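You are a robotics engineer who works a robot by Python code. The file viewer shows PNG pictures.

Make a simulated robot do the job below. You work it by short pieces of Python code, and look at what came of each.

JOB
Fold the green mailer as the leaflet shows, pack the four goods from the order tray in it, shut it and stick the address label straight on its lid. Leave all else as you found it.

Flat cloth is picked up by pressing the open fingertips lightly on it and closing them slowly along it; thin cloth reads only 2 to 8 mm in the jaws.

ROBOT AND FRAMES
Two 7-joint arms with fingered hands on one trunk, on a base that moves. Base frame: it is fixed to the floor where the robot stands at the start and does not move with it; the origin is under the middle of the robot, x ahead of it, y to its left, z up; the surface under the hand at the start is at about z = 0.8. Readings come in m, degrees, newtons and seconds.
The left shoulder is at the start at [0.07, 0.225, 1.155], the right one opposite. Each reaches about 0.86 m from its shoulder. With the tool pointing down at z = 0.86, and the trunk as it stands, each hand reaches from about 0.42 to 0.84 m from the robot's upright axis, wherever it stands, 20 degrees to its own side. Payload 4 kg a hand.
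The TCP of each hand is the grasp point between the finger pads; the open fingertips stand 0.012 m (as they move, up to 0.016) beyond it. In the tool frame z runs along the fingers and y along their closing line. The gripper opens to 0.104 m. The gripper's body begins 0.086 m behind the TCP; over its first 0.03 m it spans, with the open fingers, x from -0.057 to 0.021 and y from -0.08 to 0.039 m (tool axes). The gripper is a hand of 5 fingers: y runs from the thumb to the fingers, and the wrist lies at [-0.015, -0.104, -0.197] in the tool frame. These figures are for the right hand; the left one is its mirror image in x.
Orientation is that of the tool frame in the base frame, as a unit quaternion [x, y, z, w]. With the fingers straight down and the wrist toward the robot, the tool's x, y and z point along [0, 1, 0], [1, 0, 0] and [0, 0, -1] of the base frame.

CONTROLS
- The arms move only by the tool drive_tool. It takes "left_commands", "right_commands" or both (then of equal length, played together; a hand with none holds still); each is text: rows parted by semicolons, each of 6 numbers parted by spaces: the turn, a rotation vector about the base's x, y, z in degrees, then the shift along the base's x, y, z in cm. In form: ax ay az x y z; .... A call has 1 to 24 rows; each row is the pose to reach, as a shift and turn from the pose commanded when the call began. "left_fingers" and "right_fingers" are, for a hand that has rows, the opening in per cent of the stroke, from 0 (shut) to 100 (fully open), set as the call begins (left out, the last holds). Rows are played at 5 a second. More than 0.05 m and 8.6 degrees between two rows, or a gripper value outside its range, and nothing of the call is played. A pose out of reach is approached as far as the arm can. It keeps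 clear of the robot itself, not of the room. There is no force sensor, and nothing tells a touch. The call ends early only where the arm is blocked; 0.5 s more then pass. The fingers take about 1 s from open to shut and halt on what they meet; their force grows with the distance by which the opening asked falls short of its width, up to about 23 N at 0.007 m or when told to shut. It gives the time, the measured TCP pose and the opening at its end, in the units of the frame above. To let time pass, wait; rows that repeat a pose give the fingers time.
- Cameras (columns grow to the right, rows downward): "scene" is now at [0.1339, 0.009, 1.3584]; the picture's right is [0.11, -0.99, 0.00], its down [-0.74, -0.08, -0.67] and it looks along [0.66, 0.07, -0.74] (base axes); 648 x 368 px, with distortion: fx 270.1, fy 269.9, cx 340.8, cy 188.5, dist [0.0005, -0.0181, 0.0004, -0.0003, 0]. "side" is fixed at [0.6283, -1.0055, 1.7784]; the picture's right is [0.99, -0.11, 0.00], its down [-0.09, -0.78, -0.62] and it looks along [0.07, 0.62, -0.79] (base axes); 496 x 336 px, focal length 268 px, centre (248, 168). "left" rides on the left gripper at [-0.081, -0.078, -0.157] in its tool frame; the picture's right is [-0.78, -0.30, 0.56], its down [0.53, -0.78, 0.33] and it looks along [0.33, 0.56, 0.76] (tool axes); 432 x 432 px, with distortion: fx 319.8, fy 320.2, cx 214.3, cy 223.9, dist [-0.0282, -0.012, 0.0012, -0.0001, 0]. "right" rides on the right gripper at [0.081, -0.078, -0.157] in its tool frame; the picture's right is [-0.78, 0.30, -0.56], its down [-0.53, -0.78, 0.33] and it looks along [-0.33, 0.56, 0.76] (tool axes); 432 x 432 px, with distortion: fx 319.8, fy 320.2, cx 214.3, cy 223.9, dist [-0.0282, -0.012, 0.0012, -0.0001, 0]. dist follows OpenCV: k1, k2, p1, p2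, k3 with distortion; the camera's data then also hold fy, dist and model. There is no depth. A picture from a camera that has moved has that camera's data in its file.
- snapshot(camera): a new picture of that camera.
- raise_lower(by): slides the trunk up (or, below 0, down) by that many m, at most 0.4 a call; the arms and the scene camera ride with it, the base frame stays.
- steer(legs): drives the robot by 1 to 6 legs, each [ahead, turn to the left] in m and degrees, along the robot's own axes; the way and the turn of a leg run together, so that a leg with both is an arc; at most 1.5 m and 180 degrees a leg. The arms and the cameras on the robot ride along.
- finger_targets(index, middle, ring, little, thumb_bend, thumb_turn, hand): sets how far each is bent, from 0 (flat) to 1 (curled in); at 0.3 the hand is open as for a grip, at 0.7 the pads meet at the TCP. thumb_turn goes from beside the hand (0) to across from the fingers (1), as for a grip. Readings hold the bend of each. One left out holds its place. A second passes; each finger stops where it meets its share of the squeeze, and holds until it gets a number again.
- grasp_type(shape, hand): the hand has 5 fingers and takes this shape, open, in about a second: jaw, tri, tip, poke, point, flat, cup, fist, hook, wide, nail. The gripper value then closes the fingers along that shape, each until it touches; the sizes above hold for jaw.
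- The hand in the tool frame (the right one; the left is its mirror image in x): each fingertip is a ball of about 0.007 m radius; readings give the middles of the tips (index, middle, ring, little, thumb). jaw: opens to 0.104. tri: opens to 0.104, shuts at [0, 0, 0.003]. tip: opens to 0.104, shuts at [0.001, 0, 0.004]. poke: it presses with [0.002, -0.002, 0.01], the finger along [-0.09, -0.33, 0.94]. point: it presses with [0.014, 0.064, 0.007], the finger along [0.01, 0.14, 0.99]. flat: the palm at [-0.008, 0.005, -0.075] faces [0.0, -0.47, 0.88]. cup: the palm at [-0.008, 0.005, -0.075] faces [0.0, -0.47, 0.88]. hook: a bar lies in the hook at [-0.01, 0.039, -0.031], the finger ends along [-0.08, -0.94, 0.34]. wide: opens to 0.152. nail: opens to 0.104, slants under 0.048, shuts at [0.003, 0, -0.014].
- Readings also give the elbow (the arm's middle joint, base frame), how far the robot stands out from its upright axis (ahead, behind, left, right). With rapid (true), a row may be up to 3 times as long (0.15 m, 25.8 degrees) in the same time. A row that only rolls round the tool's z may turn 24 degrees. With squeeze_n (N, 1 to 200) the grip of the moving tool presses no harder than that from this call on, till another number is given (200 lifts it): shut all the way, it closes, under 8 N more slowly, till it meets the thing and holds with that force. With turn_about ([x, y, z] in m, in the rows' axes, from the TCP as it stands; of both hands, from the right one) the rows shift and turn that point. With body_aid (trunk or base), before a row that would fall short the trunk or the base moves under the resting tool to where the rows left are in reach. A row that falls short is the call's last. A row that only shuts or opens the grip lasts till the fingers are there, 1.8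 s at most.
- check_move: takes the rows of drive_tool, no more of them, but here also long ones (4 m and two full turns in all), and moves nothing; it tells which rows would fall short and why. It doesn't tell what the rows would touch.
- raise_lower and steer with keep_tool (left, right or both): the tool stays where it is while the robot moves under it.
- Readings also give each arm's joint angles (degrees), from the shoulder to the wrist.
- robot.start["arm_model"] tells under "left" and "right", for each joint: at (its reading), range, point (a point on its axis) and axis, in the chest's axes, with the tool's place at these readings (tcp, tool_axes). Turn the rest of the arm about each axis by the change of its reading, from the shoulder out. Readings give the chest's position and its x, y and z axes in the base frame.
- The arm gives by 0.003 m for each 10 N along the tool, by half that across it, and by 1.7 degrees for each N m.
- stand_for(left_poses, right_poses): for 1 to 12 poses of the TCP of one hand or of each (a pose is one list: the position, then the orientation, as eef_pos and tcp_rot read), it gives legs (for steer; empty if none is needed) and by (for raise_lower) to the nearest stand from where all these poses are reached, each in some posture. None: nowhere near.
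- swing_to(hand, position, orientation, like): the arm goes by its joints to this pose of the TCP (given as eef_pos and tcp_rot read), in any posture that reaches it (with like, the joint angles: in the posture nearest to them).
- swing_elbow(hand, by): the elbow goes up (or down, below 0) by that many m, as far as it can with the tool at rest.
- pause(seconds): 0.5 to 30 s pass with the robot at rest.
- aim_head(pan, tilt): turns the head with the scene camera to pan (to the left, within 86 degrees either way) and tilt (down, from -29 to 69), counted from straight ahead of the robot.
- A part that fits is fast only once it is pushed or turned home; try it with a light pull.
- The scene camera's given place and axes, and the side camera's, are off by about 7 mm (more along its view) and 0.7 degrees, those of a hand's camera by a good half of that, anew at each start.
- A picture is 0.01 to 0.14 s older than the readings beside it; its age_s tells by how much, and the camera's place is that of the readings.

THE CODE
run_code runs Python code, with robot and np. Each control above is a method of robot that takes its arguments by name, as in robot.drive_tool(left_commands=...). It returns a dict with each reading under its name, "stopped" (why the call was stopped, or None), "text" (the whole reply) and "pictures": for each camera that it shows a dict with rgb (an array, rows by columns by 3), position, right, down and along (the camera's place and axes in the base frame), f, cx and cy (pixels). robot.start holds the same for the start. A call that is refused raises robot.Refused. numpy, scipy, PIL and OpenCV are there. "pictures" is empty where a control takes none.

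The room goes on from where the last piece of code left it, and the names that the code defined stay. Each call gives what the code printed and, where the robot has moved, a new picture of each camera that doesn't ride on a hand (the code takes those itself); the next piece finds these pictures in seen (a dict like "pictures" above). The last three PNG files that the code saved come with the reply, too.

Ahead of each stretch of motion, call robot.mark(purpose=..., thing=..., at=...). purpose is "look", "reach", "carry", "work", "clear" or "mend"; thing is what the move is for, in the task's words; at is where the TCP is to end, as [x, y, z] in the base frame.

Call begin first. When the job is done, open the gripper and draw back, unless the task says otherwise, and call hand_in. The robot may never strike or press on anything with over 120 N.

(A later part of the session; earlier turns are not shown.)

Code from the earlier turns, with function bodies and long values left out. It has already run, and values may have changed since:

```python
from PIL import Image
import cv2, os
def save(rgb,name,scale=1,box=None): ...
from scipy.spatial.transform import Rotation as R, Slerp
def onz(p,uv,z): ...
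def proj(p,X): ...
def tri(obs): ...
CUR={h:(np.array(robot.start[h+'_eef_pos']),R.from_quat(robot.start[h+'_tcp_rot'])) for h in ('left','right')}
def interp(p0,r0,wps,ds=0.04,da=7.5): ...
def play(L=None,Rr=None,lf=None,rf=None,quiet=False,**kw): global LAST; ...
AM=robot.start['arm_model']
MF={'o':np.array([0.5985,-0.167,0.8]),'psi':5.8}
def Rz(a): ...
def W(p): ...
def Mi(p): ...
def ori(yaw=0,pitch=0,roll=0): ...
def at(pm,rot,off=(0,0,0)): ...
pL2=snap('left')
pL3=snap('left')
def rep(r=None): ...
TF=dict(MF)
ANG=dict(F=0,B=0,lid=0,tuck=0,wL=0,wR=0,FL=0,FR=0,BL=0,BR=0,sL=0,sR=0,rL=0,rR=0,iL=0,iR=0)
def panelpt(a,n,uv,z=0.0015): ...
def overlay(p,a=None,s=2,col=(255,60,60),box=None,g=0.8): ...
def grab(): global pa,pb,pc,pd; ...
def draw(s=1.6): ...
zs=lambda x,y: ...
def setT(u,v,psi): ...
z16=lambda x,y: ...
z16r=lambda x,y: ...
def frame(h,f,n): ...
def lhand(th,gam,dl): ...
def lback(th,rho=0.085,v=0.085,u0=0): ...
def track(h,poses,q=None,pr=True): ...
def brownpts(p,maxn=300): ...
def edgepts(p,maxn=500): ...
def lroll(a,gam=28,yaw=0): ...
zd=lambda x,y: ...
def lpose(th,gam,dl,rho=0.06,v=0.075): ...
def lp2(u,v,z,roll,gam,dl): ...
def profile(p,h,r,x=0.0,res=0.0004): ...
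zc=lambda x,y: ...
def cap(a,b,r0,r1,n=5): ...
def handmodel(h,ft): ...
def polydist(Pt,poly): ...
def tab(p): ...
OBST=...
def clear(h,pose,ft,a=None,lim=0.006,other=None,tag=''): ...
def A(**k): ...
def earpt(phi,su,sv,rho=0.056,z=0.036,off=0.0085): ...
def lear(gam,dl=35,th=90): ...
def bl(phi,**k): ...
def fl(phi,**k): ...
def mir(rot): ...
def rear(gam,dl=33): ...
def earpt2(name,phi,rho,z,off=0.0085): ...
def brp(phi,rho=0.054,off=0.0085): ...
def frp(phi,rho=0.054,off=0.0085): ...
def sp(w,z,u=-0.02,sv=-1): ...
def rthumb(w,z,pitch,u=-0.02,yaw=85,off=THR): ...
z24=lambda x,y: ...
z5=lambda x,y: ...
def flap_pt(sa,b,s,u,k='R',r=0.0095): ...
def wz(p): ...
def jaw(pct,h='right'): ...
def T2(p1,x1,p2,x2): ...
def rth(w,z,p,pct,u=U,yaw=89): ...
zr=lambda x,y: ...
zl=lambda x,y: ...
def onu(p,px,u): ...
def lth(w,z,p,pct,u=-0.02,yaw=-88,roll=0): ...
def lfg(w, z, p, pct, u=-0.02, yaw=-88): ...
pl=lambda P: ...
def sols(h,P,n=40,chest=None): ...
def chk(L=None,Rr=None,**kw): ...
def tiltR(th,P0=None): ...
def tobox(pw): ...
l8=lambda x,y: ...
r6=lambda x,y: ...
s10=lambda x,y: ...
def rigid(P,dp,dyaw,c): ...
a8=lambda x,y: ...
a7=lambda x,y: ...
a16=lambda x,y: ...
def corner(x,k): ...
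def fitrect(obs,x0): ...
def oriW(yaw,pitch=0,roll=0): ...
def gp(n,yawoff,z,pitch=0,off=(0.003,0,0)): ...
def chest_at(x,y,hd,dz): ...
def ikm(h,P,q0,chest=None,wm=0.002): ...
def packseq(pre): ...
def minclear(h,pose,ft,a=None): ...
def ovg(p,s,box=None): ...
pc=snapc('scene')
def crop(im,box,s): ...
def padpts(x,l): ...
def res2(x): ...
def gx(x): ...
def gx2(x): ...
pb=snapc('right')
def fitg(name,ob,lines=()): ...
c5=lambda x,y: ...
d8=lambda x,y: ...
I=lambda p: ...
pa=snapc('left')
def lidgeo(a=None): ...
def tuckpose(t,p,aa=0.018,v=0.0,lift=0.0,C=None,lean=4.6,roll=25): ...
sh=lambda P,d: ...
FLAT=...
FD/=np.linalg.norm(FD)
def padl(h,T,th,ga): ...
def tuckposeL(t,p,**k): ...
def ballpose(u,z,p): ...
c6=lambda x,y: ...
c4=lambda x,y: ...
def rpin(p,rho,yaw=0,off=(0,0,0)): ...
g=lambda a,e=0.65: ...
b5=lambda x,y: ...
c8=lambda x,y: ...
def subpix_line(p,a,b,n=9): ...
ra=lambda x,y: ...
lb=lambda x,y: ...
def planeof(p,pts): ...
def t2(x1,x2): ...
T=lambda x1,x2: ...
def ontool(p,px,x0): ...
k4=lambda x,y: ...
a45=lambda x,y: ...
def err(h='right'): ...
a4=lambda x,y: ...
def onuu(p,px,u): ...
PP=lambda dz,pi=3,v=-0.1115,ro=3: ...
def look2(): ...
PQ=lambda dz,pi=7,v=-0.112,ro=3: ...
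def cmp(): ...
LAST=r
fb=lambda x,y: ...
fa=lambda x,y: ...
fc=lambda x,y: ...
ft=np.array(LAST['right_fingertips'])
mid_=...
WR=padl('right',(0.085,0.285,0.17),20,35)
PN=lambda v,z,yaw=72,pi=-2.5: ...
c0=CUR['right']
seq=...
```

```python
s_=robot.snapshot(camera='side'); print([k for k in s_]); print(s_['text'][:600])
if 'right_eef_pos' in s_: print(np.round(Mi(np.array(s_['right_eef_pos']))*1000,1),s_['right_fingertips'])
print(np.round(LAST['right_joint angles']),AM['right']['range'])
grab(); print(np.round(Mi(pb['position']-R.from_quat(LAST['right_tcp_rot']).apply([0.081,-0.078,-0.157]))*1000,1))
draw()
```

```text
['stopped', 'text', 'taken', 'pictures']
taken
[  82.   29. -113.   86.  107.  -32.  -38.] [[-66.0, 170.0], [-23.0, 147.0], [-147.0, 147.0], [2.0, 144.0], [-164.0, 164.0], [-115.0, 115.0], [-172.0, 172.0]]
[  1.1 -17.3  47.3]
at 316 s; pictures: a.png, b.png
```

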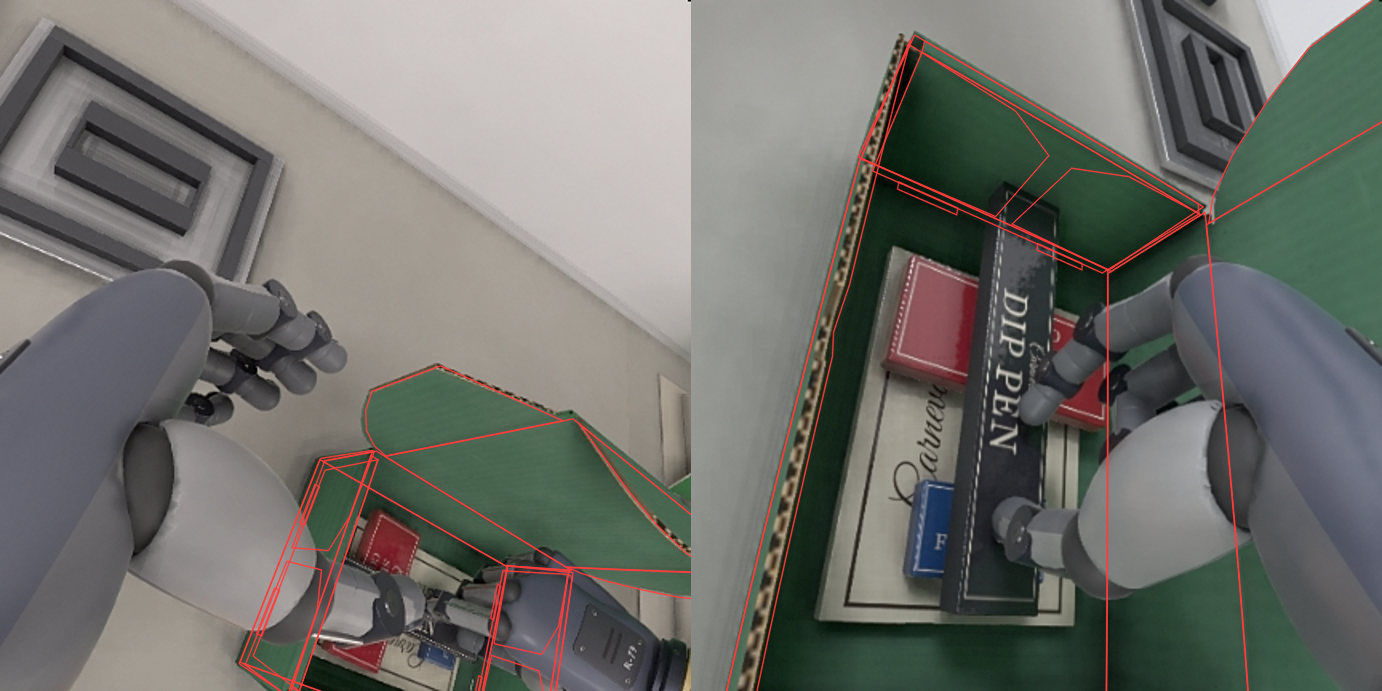

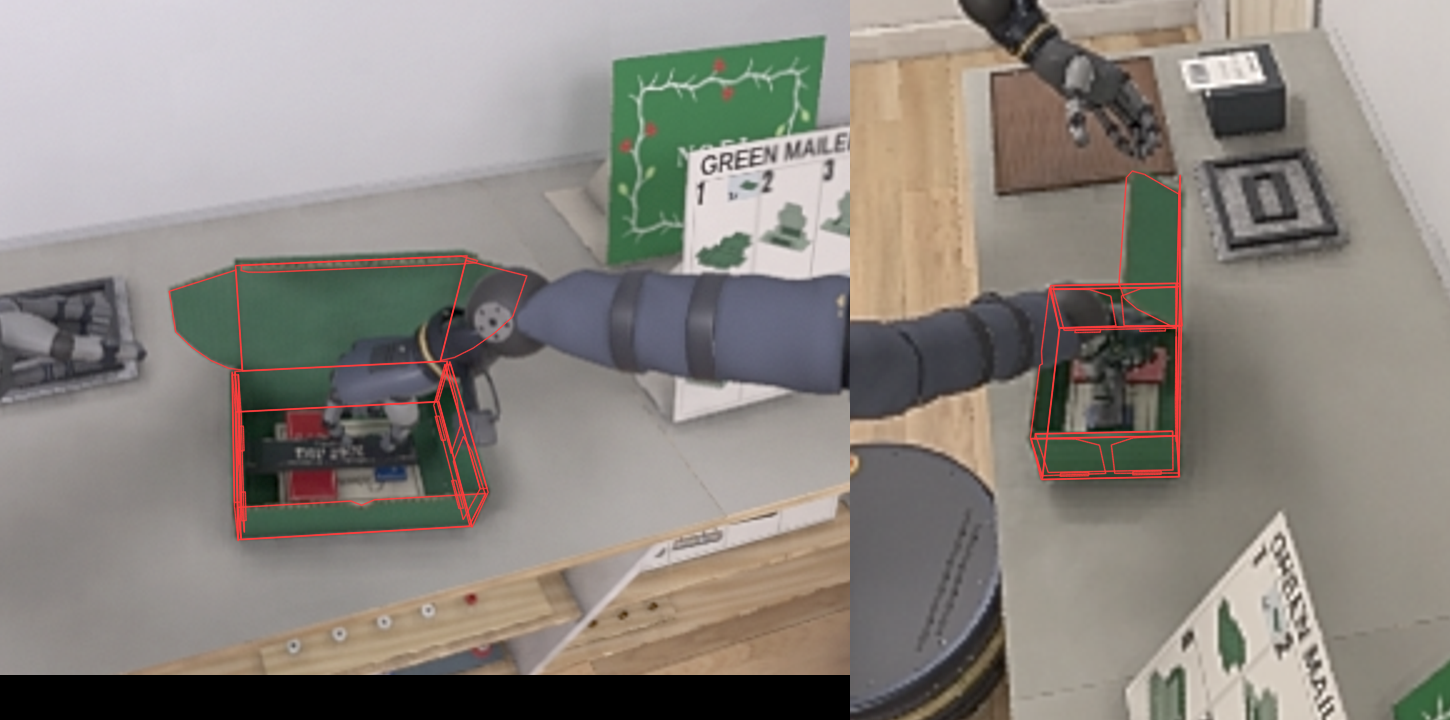

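```python
seq=[PN(-0.023,0.043),PN(-0.029,0.043),PN(-0.036,0.043),PN(-0.0405,0.043)]
r=play(None,seq,quiet=True); err(); rep(); grab()
save(g(crop(I(pb),(60,60,340,432),2.8),0.6),'a.png'); save(g(crop(I(pc),(315,195,435,280),9),0.6),'b.png')
```

```text
right at [  3.5 -36.2  48.5] err mm [1.9 1.8 3.4] deg [ 0.8 -0.4 -0. ]
left tips M [[53.7, 226.1, 201.7], [45.4, 228.4, 187.7], [-23.7, 186.4, 235.4]] tool [[-6.1, 46.0, 3.0], [10.3, 46.2, 4.2], [0.1, -47.1, 3.9]] [0.4, 0.4, 0.4, 0.43, 0.39, 0.99]
right tips M [[5.1, -9.7, 45.1], [11.0, -44.3, 107.0], [-3.0, -58.9, 46.0]] tool [[6.7, 25.8, 2.7], [-9.7, -7.0, -58.3], [-0.8, -23.5, 3.2]] [0.56, 1.0, 1.0, 1.0, 0.58, 1.0]
at 318 s; pictures: scene, side, a.png, b.png
```

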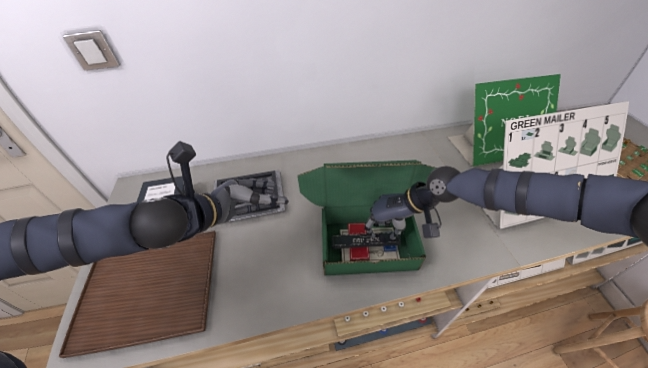

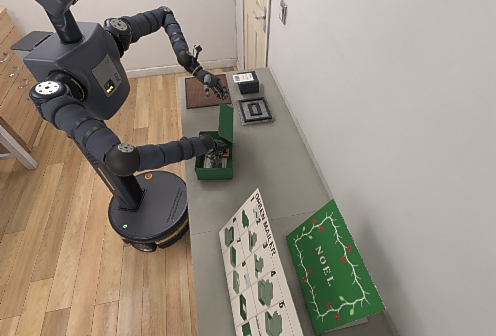

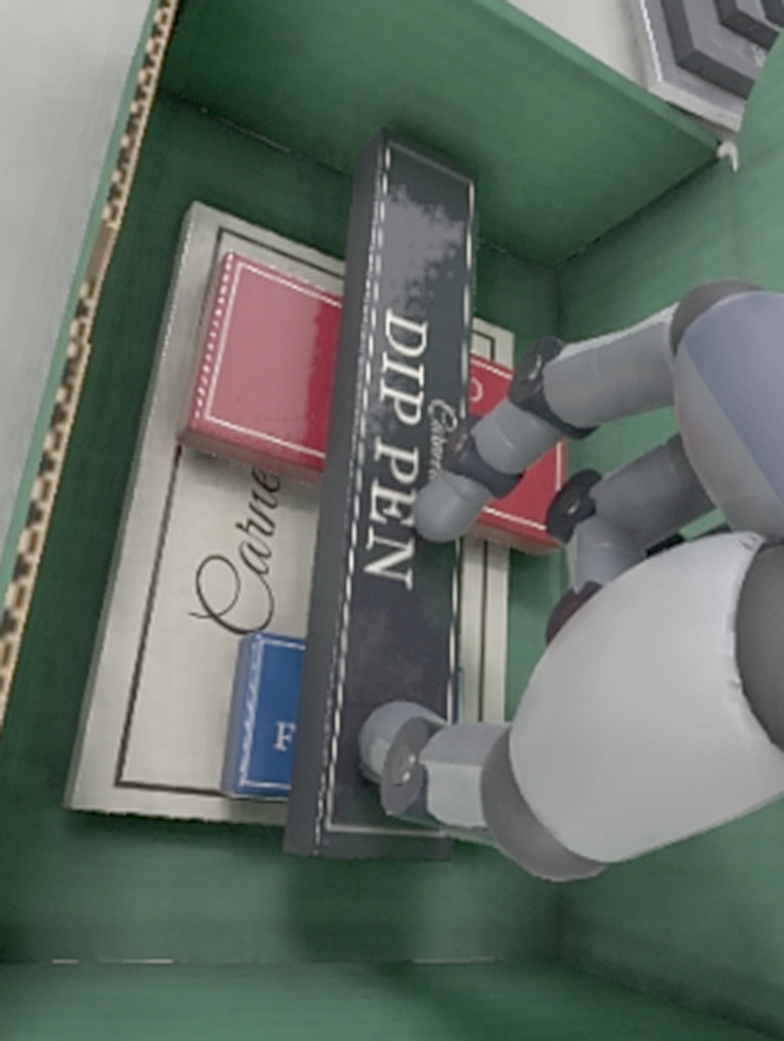

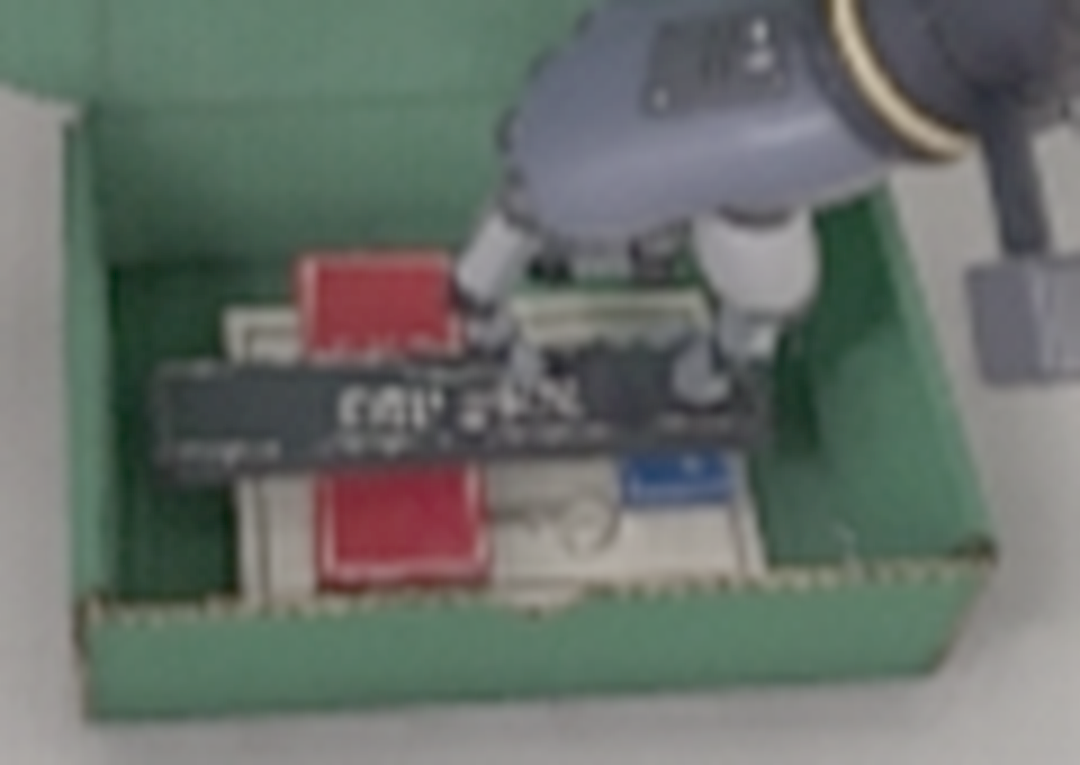

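```python
f28=lambda x,y:(60+x/2.8-0.5,60+y/2.8-0.5)
for px in (f28(383,130),f28(478,180),f28(318,850),f28(450,858)): print(np.round(Mi(onz(pb,px,0.836))*1000,1))
for px in (f28(52,962),f28(172,962),f28(415,960),f28(492,960),f28(205,118),f28(290,152)): print('tab',np.round(Mi(onz(pb,px,0.803))*1000,1))
ft=np.array(LAST['right_fingertips'])
from scipy.spatial.transform import Slerp
def slp(a,b,t): return Slerp([0,1],R.concatenate([a,b]))(t)
WR=padl('right',(0.10,0.235,0.165),20,35)
o0=ori(66,0)
way=[(W((-0.025,-0.115,0.135)),slp(o0,WR[1],0.22)),(W((-0.02,-0.18,0.185)),slp(o0,WR[1],0.62)),WR]
up=[PN(-0.046,0.043),PN(-0.050,0.043),PN(-0.050,0.049),PN(-0.05,0.07,70),PN(-0.056,0.098,66,0)]
LR=interp(*up[-1],way,0.045,8.3); print(len(LR))
for i,P in enumerate(up): clear('right',P,ft,lim=0.009,tag='u%d'%i)
for i,P in enumerate(LR): clear('right',P,jaw(min(100,30+i*15)),lim=0.02,tag=str(i))
clear('right',WR,FLAT['right'],lim=0.03,tag='flat')
chk(None,up+LR); q=track('right',LR[::3]+[WR])
```

```text
[-14.5  99.1  36. ]
[17.9 98.4 36. ]
[-12.7 -83.6  36. ]
[ 18.5 -83.6  36. ]
tab [ -51.4 -107.     3. ]
tab [ -27.3 -106.9    3. ]
tab [  32.1 -106.6    3. ]
tab [  55.  -106.8    3. ]
tab [-55.3 106.2   3. ]
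tab [-28.7 108.1   3. ]
16
u0 
u1 
u2 
u3 
u4 
0 lid/lit 18
1 lid/lit 20
2 
3 
4 
5 
6 
7 
8 
9 
10 
11 
12 wR/idxT 17
13 wR/idxT 14
14 wR/idxT 12; wR/midT 20
15 wR/idxT 13; wR/midT 18
flat 
every row is in reach
[  87   42 -112   96  109  -32  -30] e0.000 elbow [-0.25 -0.37  0.42] wrist [-0.035 -0.18   0.301]
[  87   54 -109  100  118  -31  -25] e0.000 elbow [-0.3  -0.41  0.43] wrist [-0.063 -0.249  0.31 ]
[  86   61 -108  100  128  -29  -15] e0.000 elbow [-0.34 -0.43  0.42] wrist [-0.082 -0.3    0.313]
[  88   68 -110  101  134  -25    0] e0.000 elbow [-0.38 -0.44  0.43] wrist [-0.108 -0.338  0.317]
[  98   66 -123  104  137  -13   23] e0.000 elbow [-0.37 -0.44  0.45] wrist [-0.115 -0.325  0.314]
[ 112   59 -143  108  153    2   37] e0.000 elbow [-0.34 -0.42  0.5 ] wrist [-0.119 -0.3    0.32 ]
[ 112   59 -143  108  153    2   37] e0.000 elbow [-0.34 -0.42  0.5 ] wrist [-0.119 -0.3    0.32 ]
at 318 s; pictures: scene, side
```

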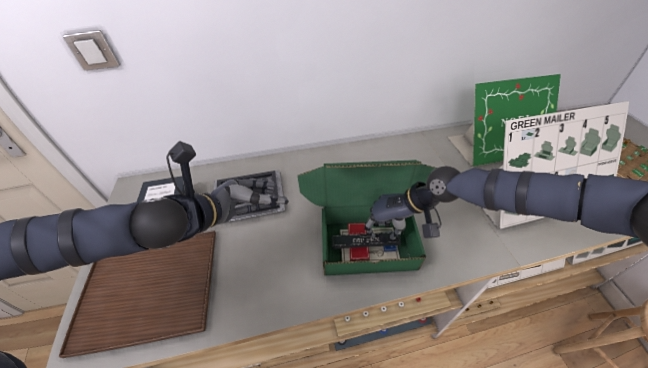

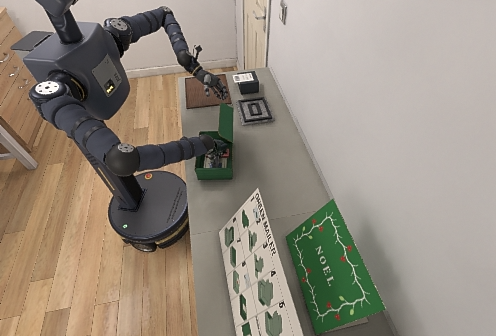

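```python
up=[PN(-0.045,0.043),PN(-0.049,0.043),PN(-0.049,0.049),PN(-0.049,0.07,70),PN(-0.056,0.098,66,0)]
WR=padl('right',(0.105,0.245,0.16),20,35); WL=padl('left',(0.105,0.245,0.16),20,35)
way[-1]=WR
r=play(None,up,quiet=True)
LR=interp(*up[-1],way,0.045,8.3)
LL=[CUR['left']]*(len(LR)-4)+interp(*CUR['left'],[WL],0.011,8.3)[:4]; LL[-1]=WL
for P in (LL[-1],): clear('left',P,jaw(75,'left'),lim=0.03,tag='L')
robot.mark(purpose='reach',thing='wings of the lid',at=WR[0].tolist())
r=play(LL,LR,rf=100)
r=robot.grasp_type(shape='flat',hand='right'); r=robot.grasp_type(shape='flat',hand='left'); LAST=r
for h in ('left','right'): print(h,np.round(np.array(r[h+'_fingertips'])*1000,1).tolist(),r[h+'_bend']); err(h)
grab(); draw()
```

```text
L wL/idx 27; wL/idxT 18; wL/midT 25
t 322.9 stopped None
  left [0.6114 0.0155 1.0062] err mm [ 1.7 -0.4  0.2] deg [-0.2  0.  -0.3] w 0.0789 q [58.5, 67.8, -83.2, 129.2, 16.9, -43.9, 162.5]
  right [ 0.581  -0.3423  1.0046] err mm [ 1.4  0.1 -1.4] deg [ 0.1 -0.1 -0.3] w 0.1032 q [107.4, 60.3, -138.3, 105.0, 135.6, -0.2, 51.4]
left [[-10.4, 93.3, -22.7], [10.9, 102.2, -15.4], [32.1, 95.4, -21.0], [53.9, 72.7, -31.3], [-47.4, 52.1, -45.3]] [0.02, 0.03, 0.02, 0.05, 0.33, 0.15]
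left at [ 33.2 179.8 206.4] err mm [1.4 0.  0.4] deg [-0.2  0.  -0.3]
right [[11.1, 93.1, -21.2], [-11.0, 104.7, -18.9], [-33.1, 97.7, -24.3], [-54.0, 71.5, -32.0], [41.6, 55.9, -46.9]] [0.01, 0.01, 0.0, 0.04, 0.7, 0.0]
right at [  32.8 -179.6  204.8] err mm [ 1.   0.2 -1.2] deg [ 0.1 -0.3 -0.2]
at 325 s; pictures: scene, side, a.png, b.png
```

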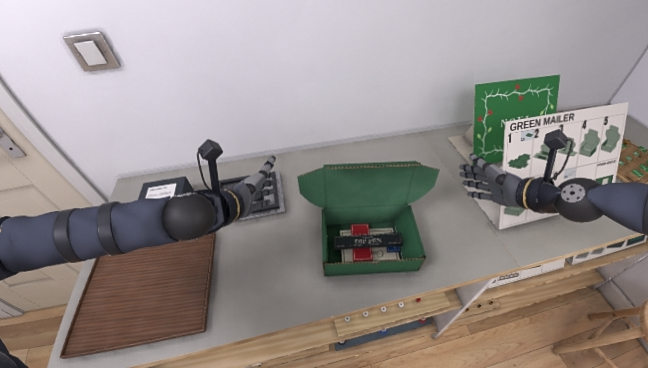

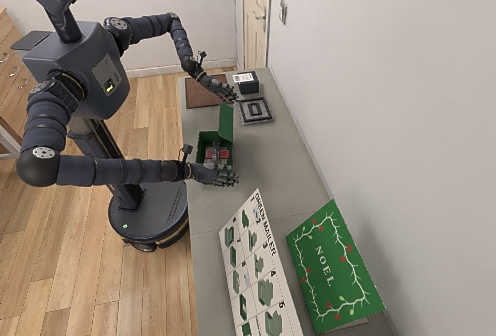

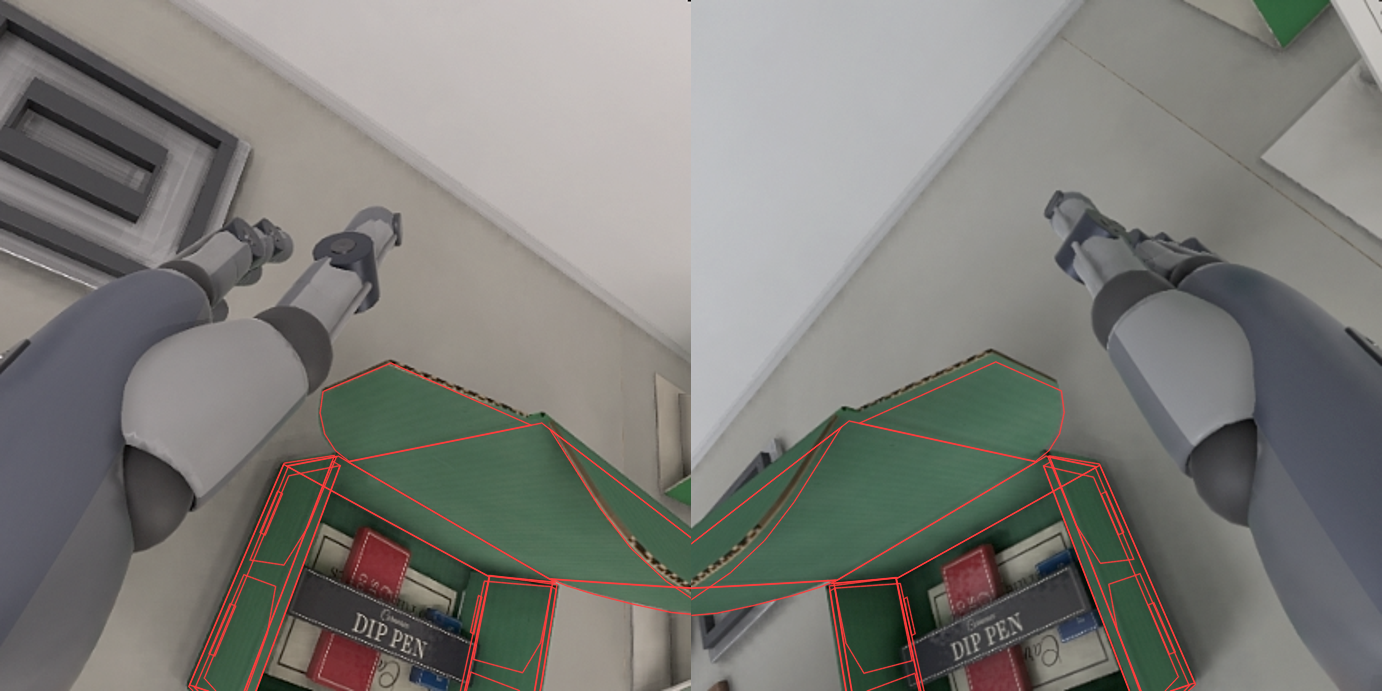

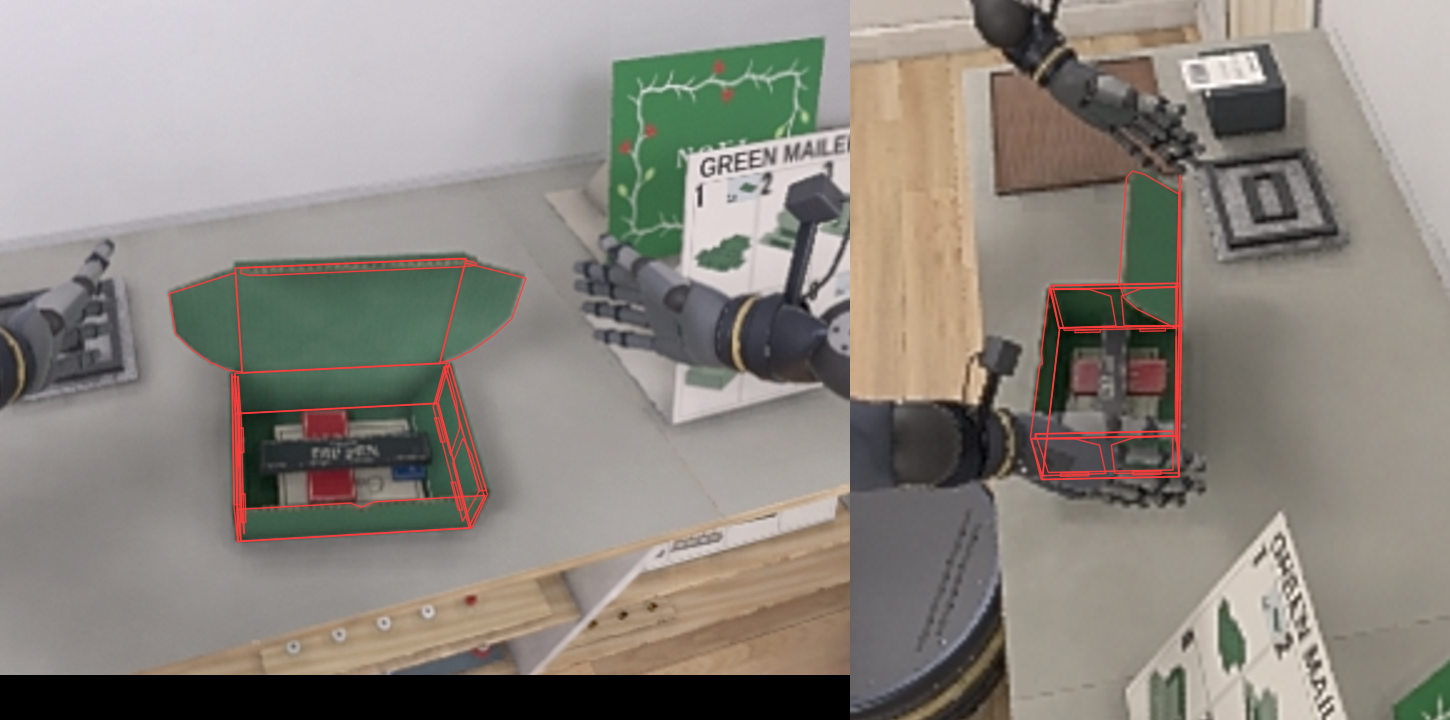

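```python
grab()
save(g(crop(I(pa),(160,200,432,432),4.5),0.7),'a.png'); save(g(crop(I(pb),(0,200,300,432),4.2),0.7),'b.png'); save(g(crop(I(pc),(285,150,455,285),7),0.7),'c.png')
print({k:np.round(Mi(np.array(v_))*1000).tolist() for k,v_ in OBST.items()})
```

```text
{'leaf': [[34.0, -382.0, 3.0], [114.0, -804.0, 3.0], [261.0, -776.0, 261.0], [181.0, -353.0, 261.0]], 'leaf2': [[34.0, -382.0, 3.0], [181.0, -353.0, 261.0], [222.0, -347.0, 3.0]], 'gray': [[132.0, 229.0, 25.0], [319.0, 264.0, 25.0], [279.0, 485.0, 25.0], [92.0, 451.0, 25.0]], 'tray': [[-185.0, 354.0, 30.0], [75.0, 402.0, 30.0], [16.0, 722.0, 30.0], [-244.0, 674.0, 30.0]], 'disp': [[94.0, 492.0, 90.0], [261.0, 523.0, 90.0], [234.0, 670.0, 90.0], [67.0, 639.0, 90.0]], 'table': [[33.0, -1014.0, -1.0], [626.0, -905.0, -1.0], [313.0, 796.0, -1.0], [-280.0, 687.0, -1.0]]}
at 325 s; pictures: a.png, b.png, c.png
```

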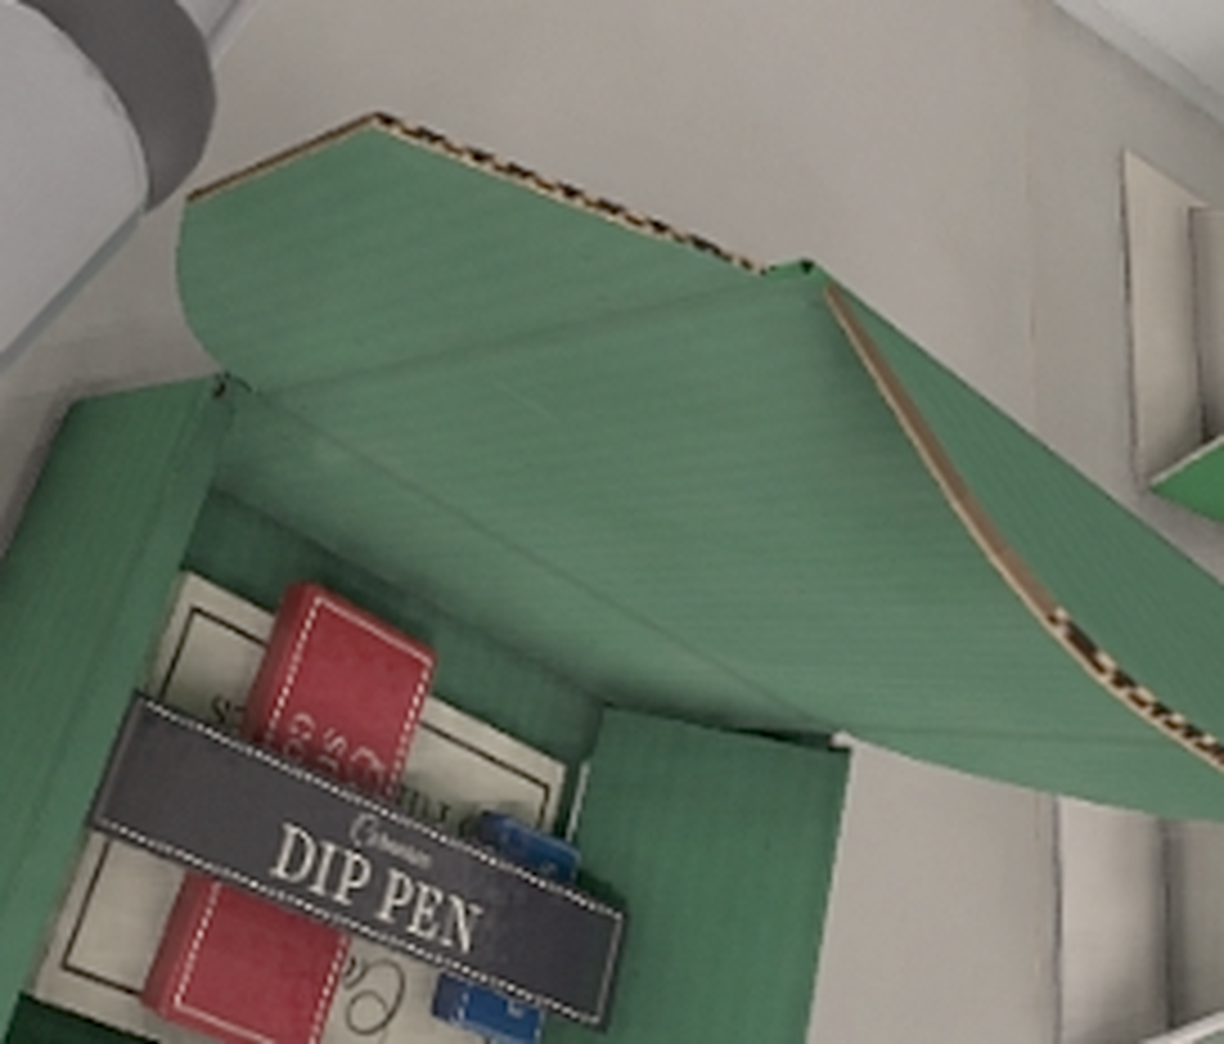

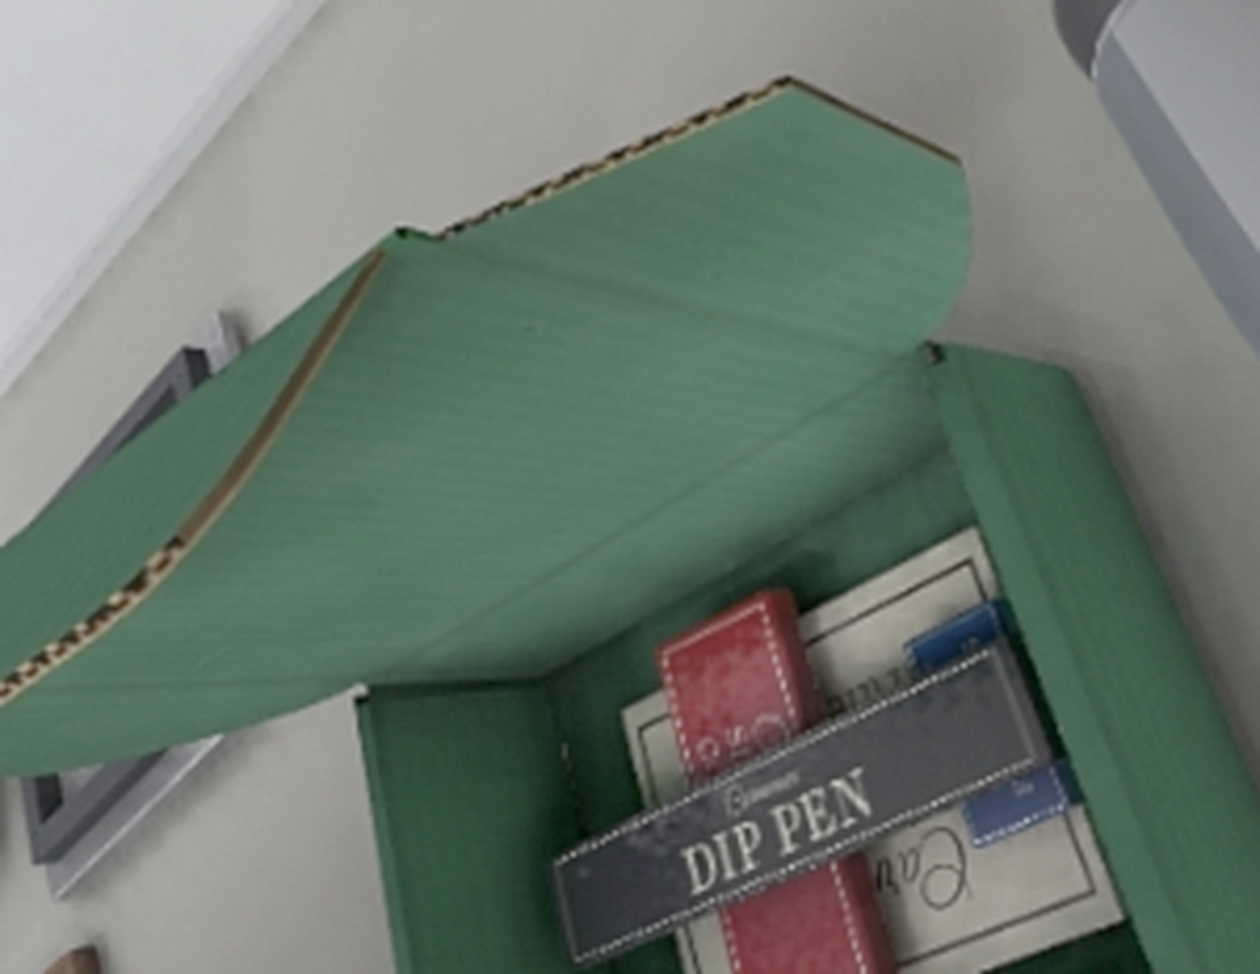

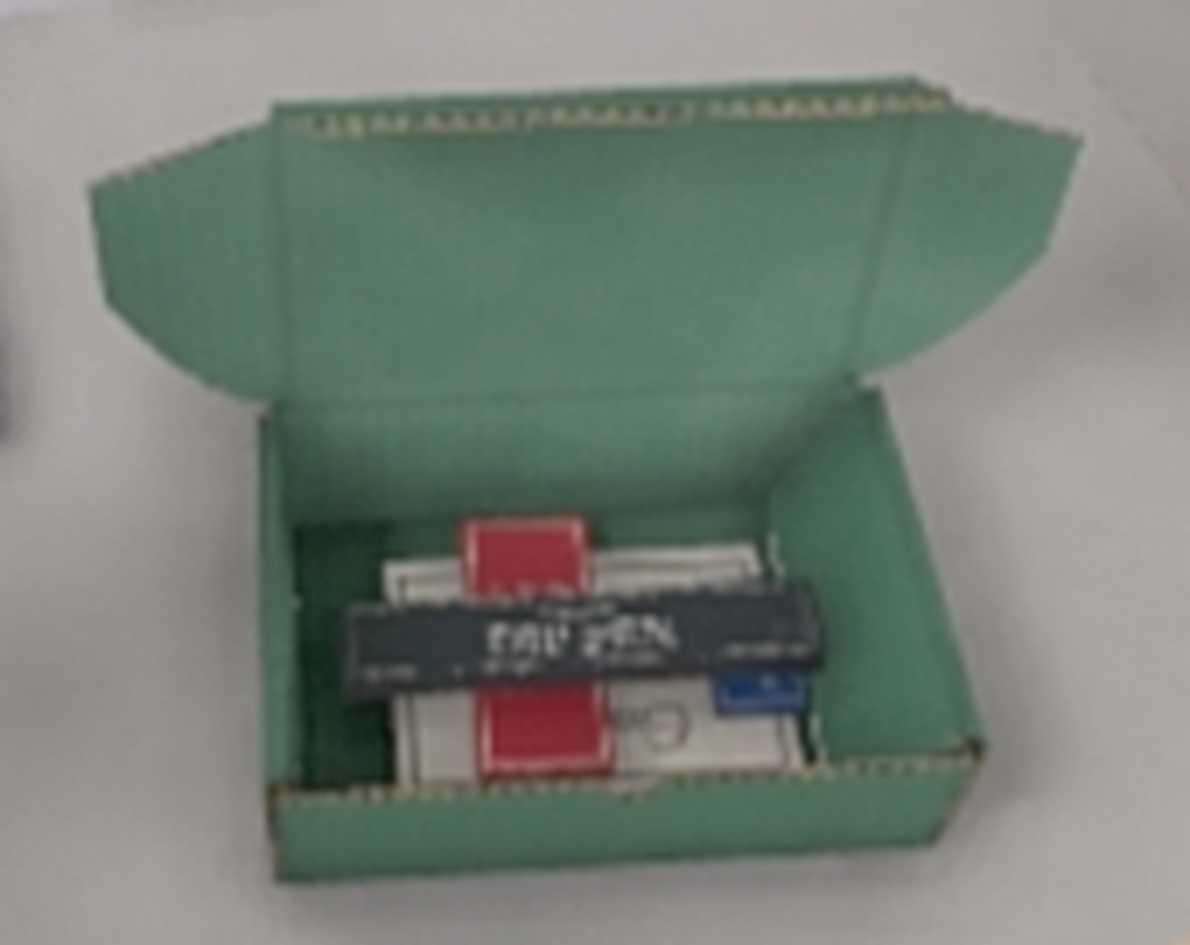

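```python
names=['S','RT','LF','S1','pL1','S2','pL2','pR2','pL3','pR3','p0','pR','p1']
ims=[]
for n in names:
    im=I(globals()[n]); im=im.resize((int(im.width*330/im.height),330)); a=np.array(im)[:, :440].copy(); a=np.pad(a,((0,0),(0,440-a.shape[1]),(0,0))); cv2.putText(a,n,(5,20),0,0.7,(255,0,0),2); ims.append(a)
ims+= [np.zeros_like(ims[0])]*3
save(np.vstack([np.hstack(ims[i:i+4]) for i in range(0,16,4)]),'a.png')
Image.open('r2.png').save('b.png')
```

```text
at 325 s; pictures: a.png, b.png
```

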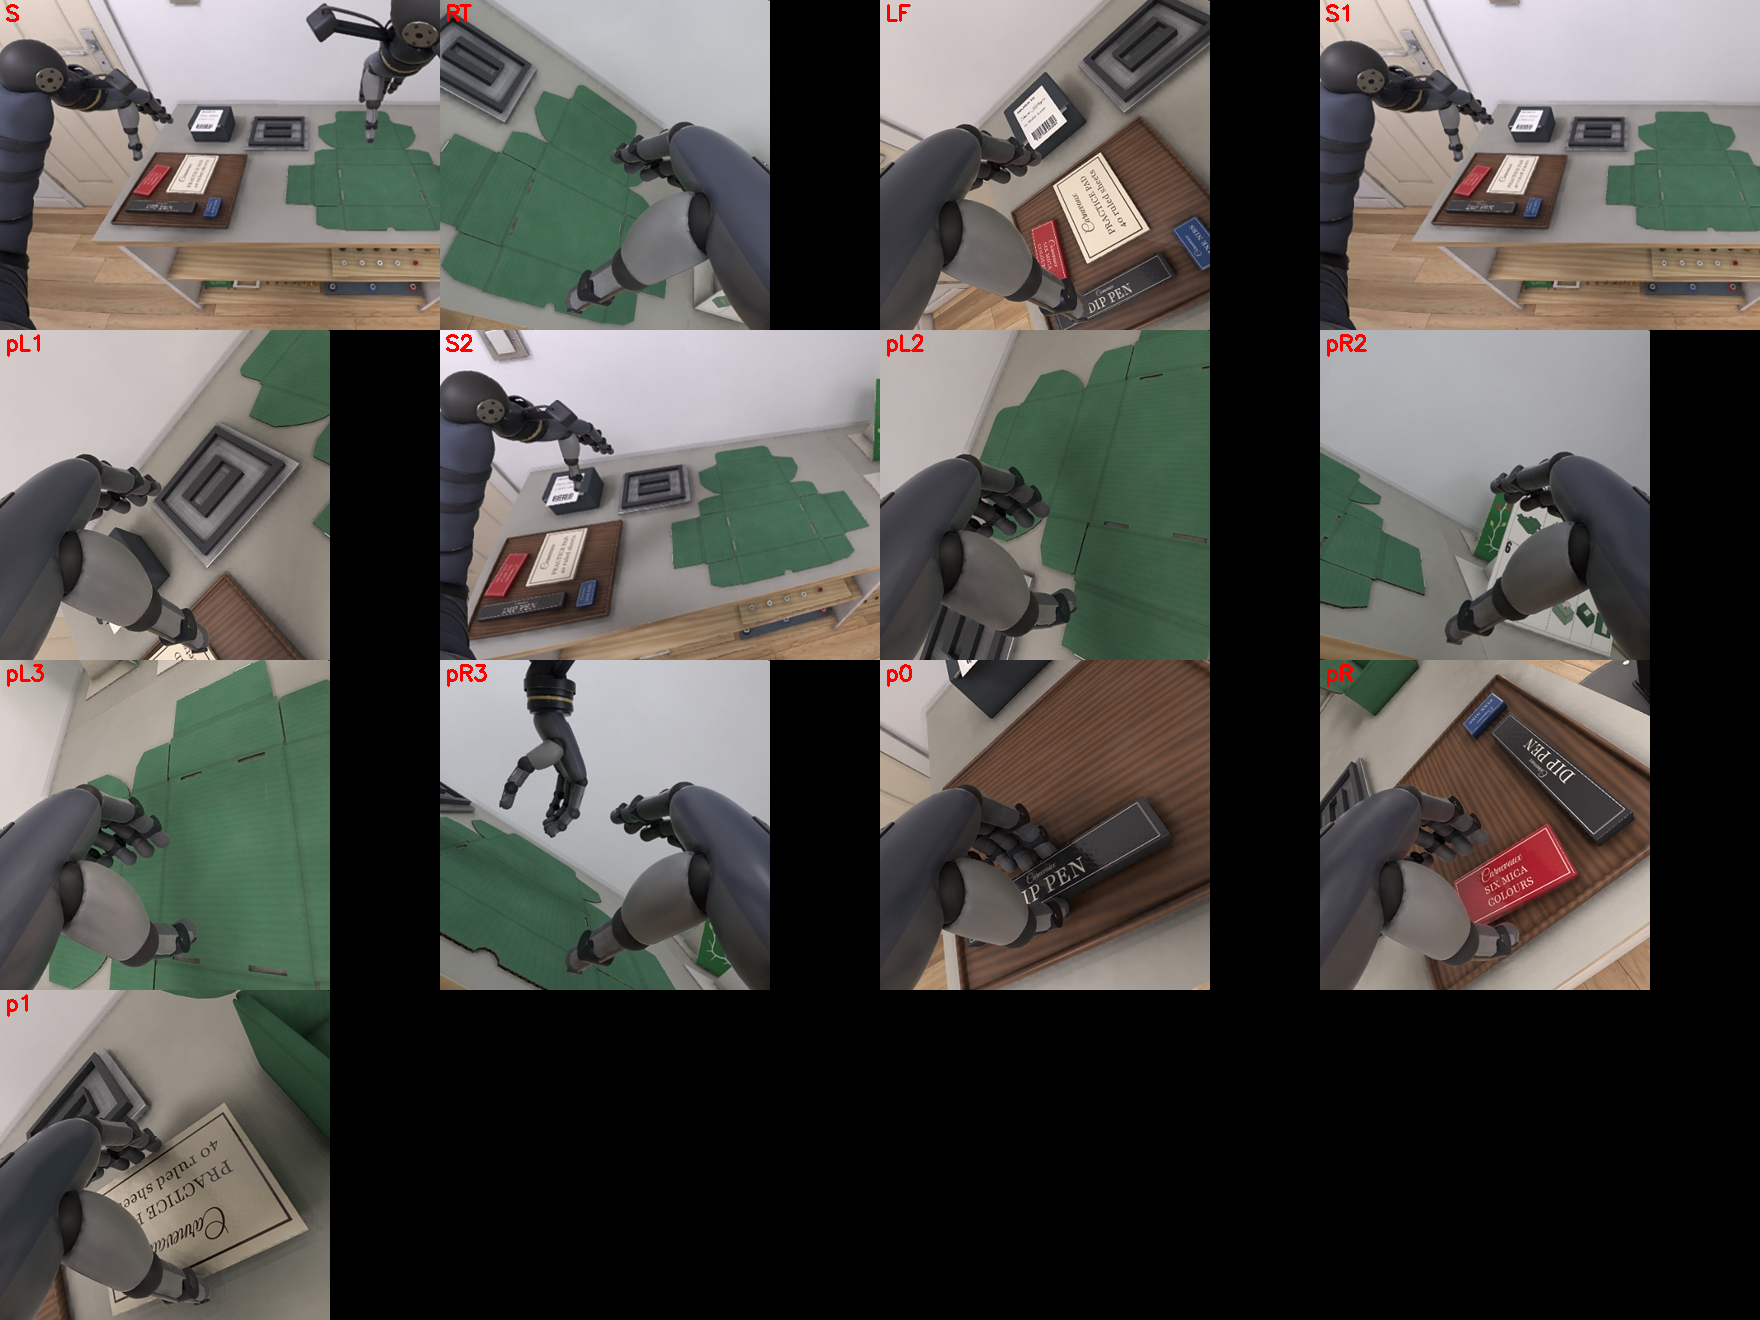

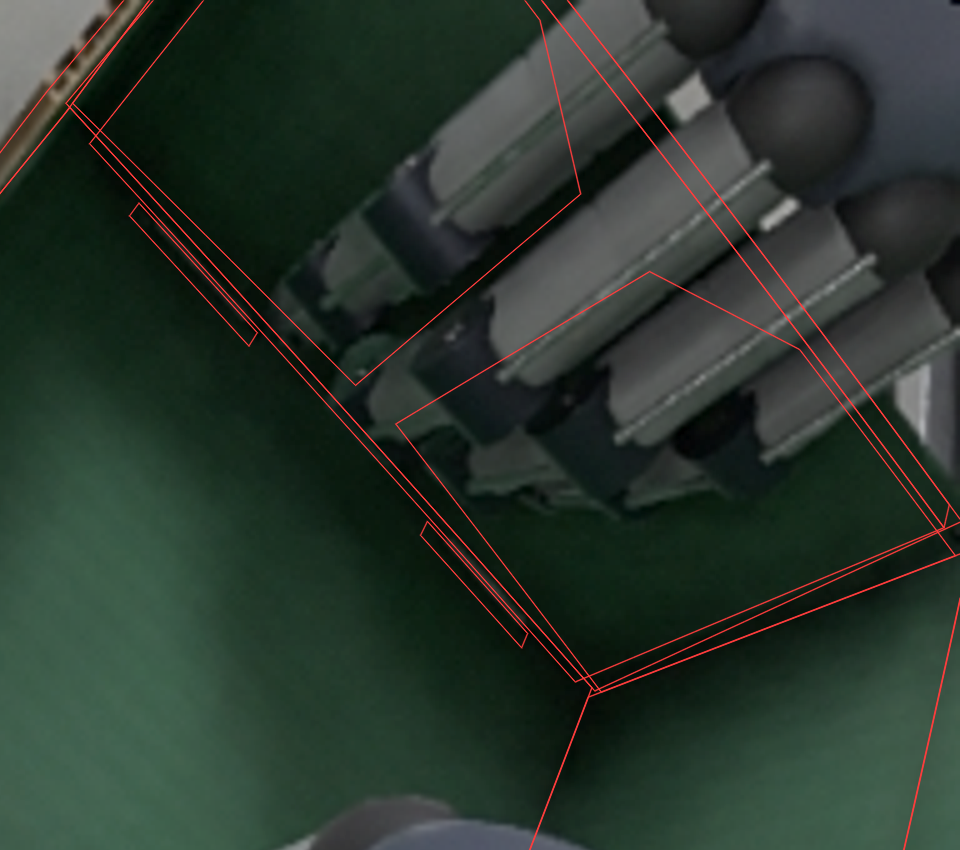

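```python
def rect(p,org,ex,ey,w,h,s,gam=0.7):
    X,Y=np.meshgrid(np.arange(w*s)/s,np.arange(h*s)/s); P=org+X.reshape(-1,1)*ex/1000+Y.reshape(-1,1)*ey/1000
    uv=proj(p,P).reshape(h*s,w*s,2).astype(np.float32)
    return g(cv2.remap(np.ascontiguousarray(p['rgb']),uv[...,0],uv[...,1],cv2.INTER_CUBIC),gam)
eu=Rz(TF['psi']).apply([1,0,0]); ev=Rz(TF['psi']).apply([0,1,0])
# rows: v from +0.135 down to -0.29 ; cols: u
a=rect(pL3,TF['o']+eu*0.10+ev*0.14+[0,0,0.003],-ev,-eu,440,200,4)
b=rect(pL2,TF['o']+eu*0.10+ev*0.14+[0,0,0.003],-ev,-eu,440,200,4)
for im in (a,b):
    for v in range(-290,141,10):
        x=int((140-v)*4); cv2.line(im,(x,0),(x,12),(255,0,0),1)
        if v%50==0: cv2.putText(im,str(v),(x-15,28),0,0.5,(255,0,0),1)
save(a,'a.png'); save(b,'b.png'); save(g(crop(I(pL3),(220,0,432,190),6),0.7),'c.png')
```

```text
at 325 s; pictures: a.png, b.png, c.png
```

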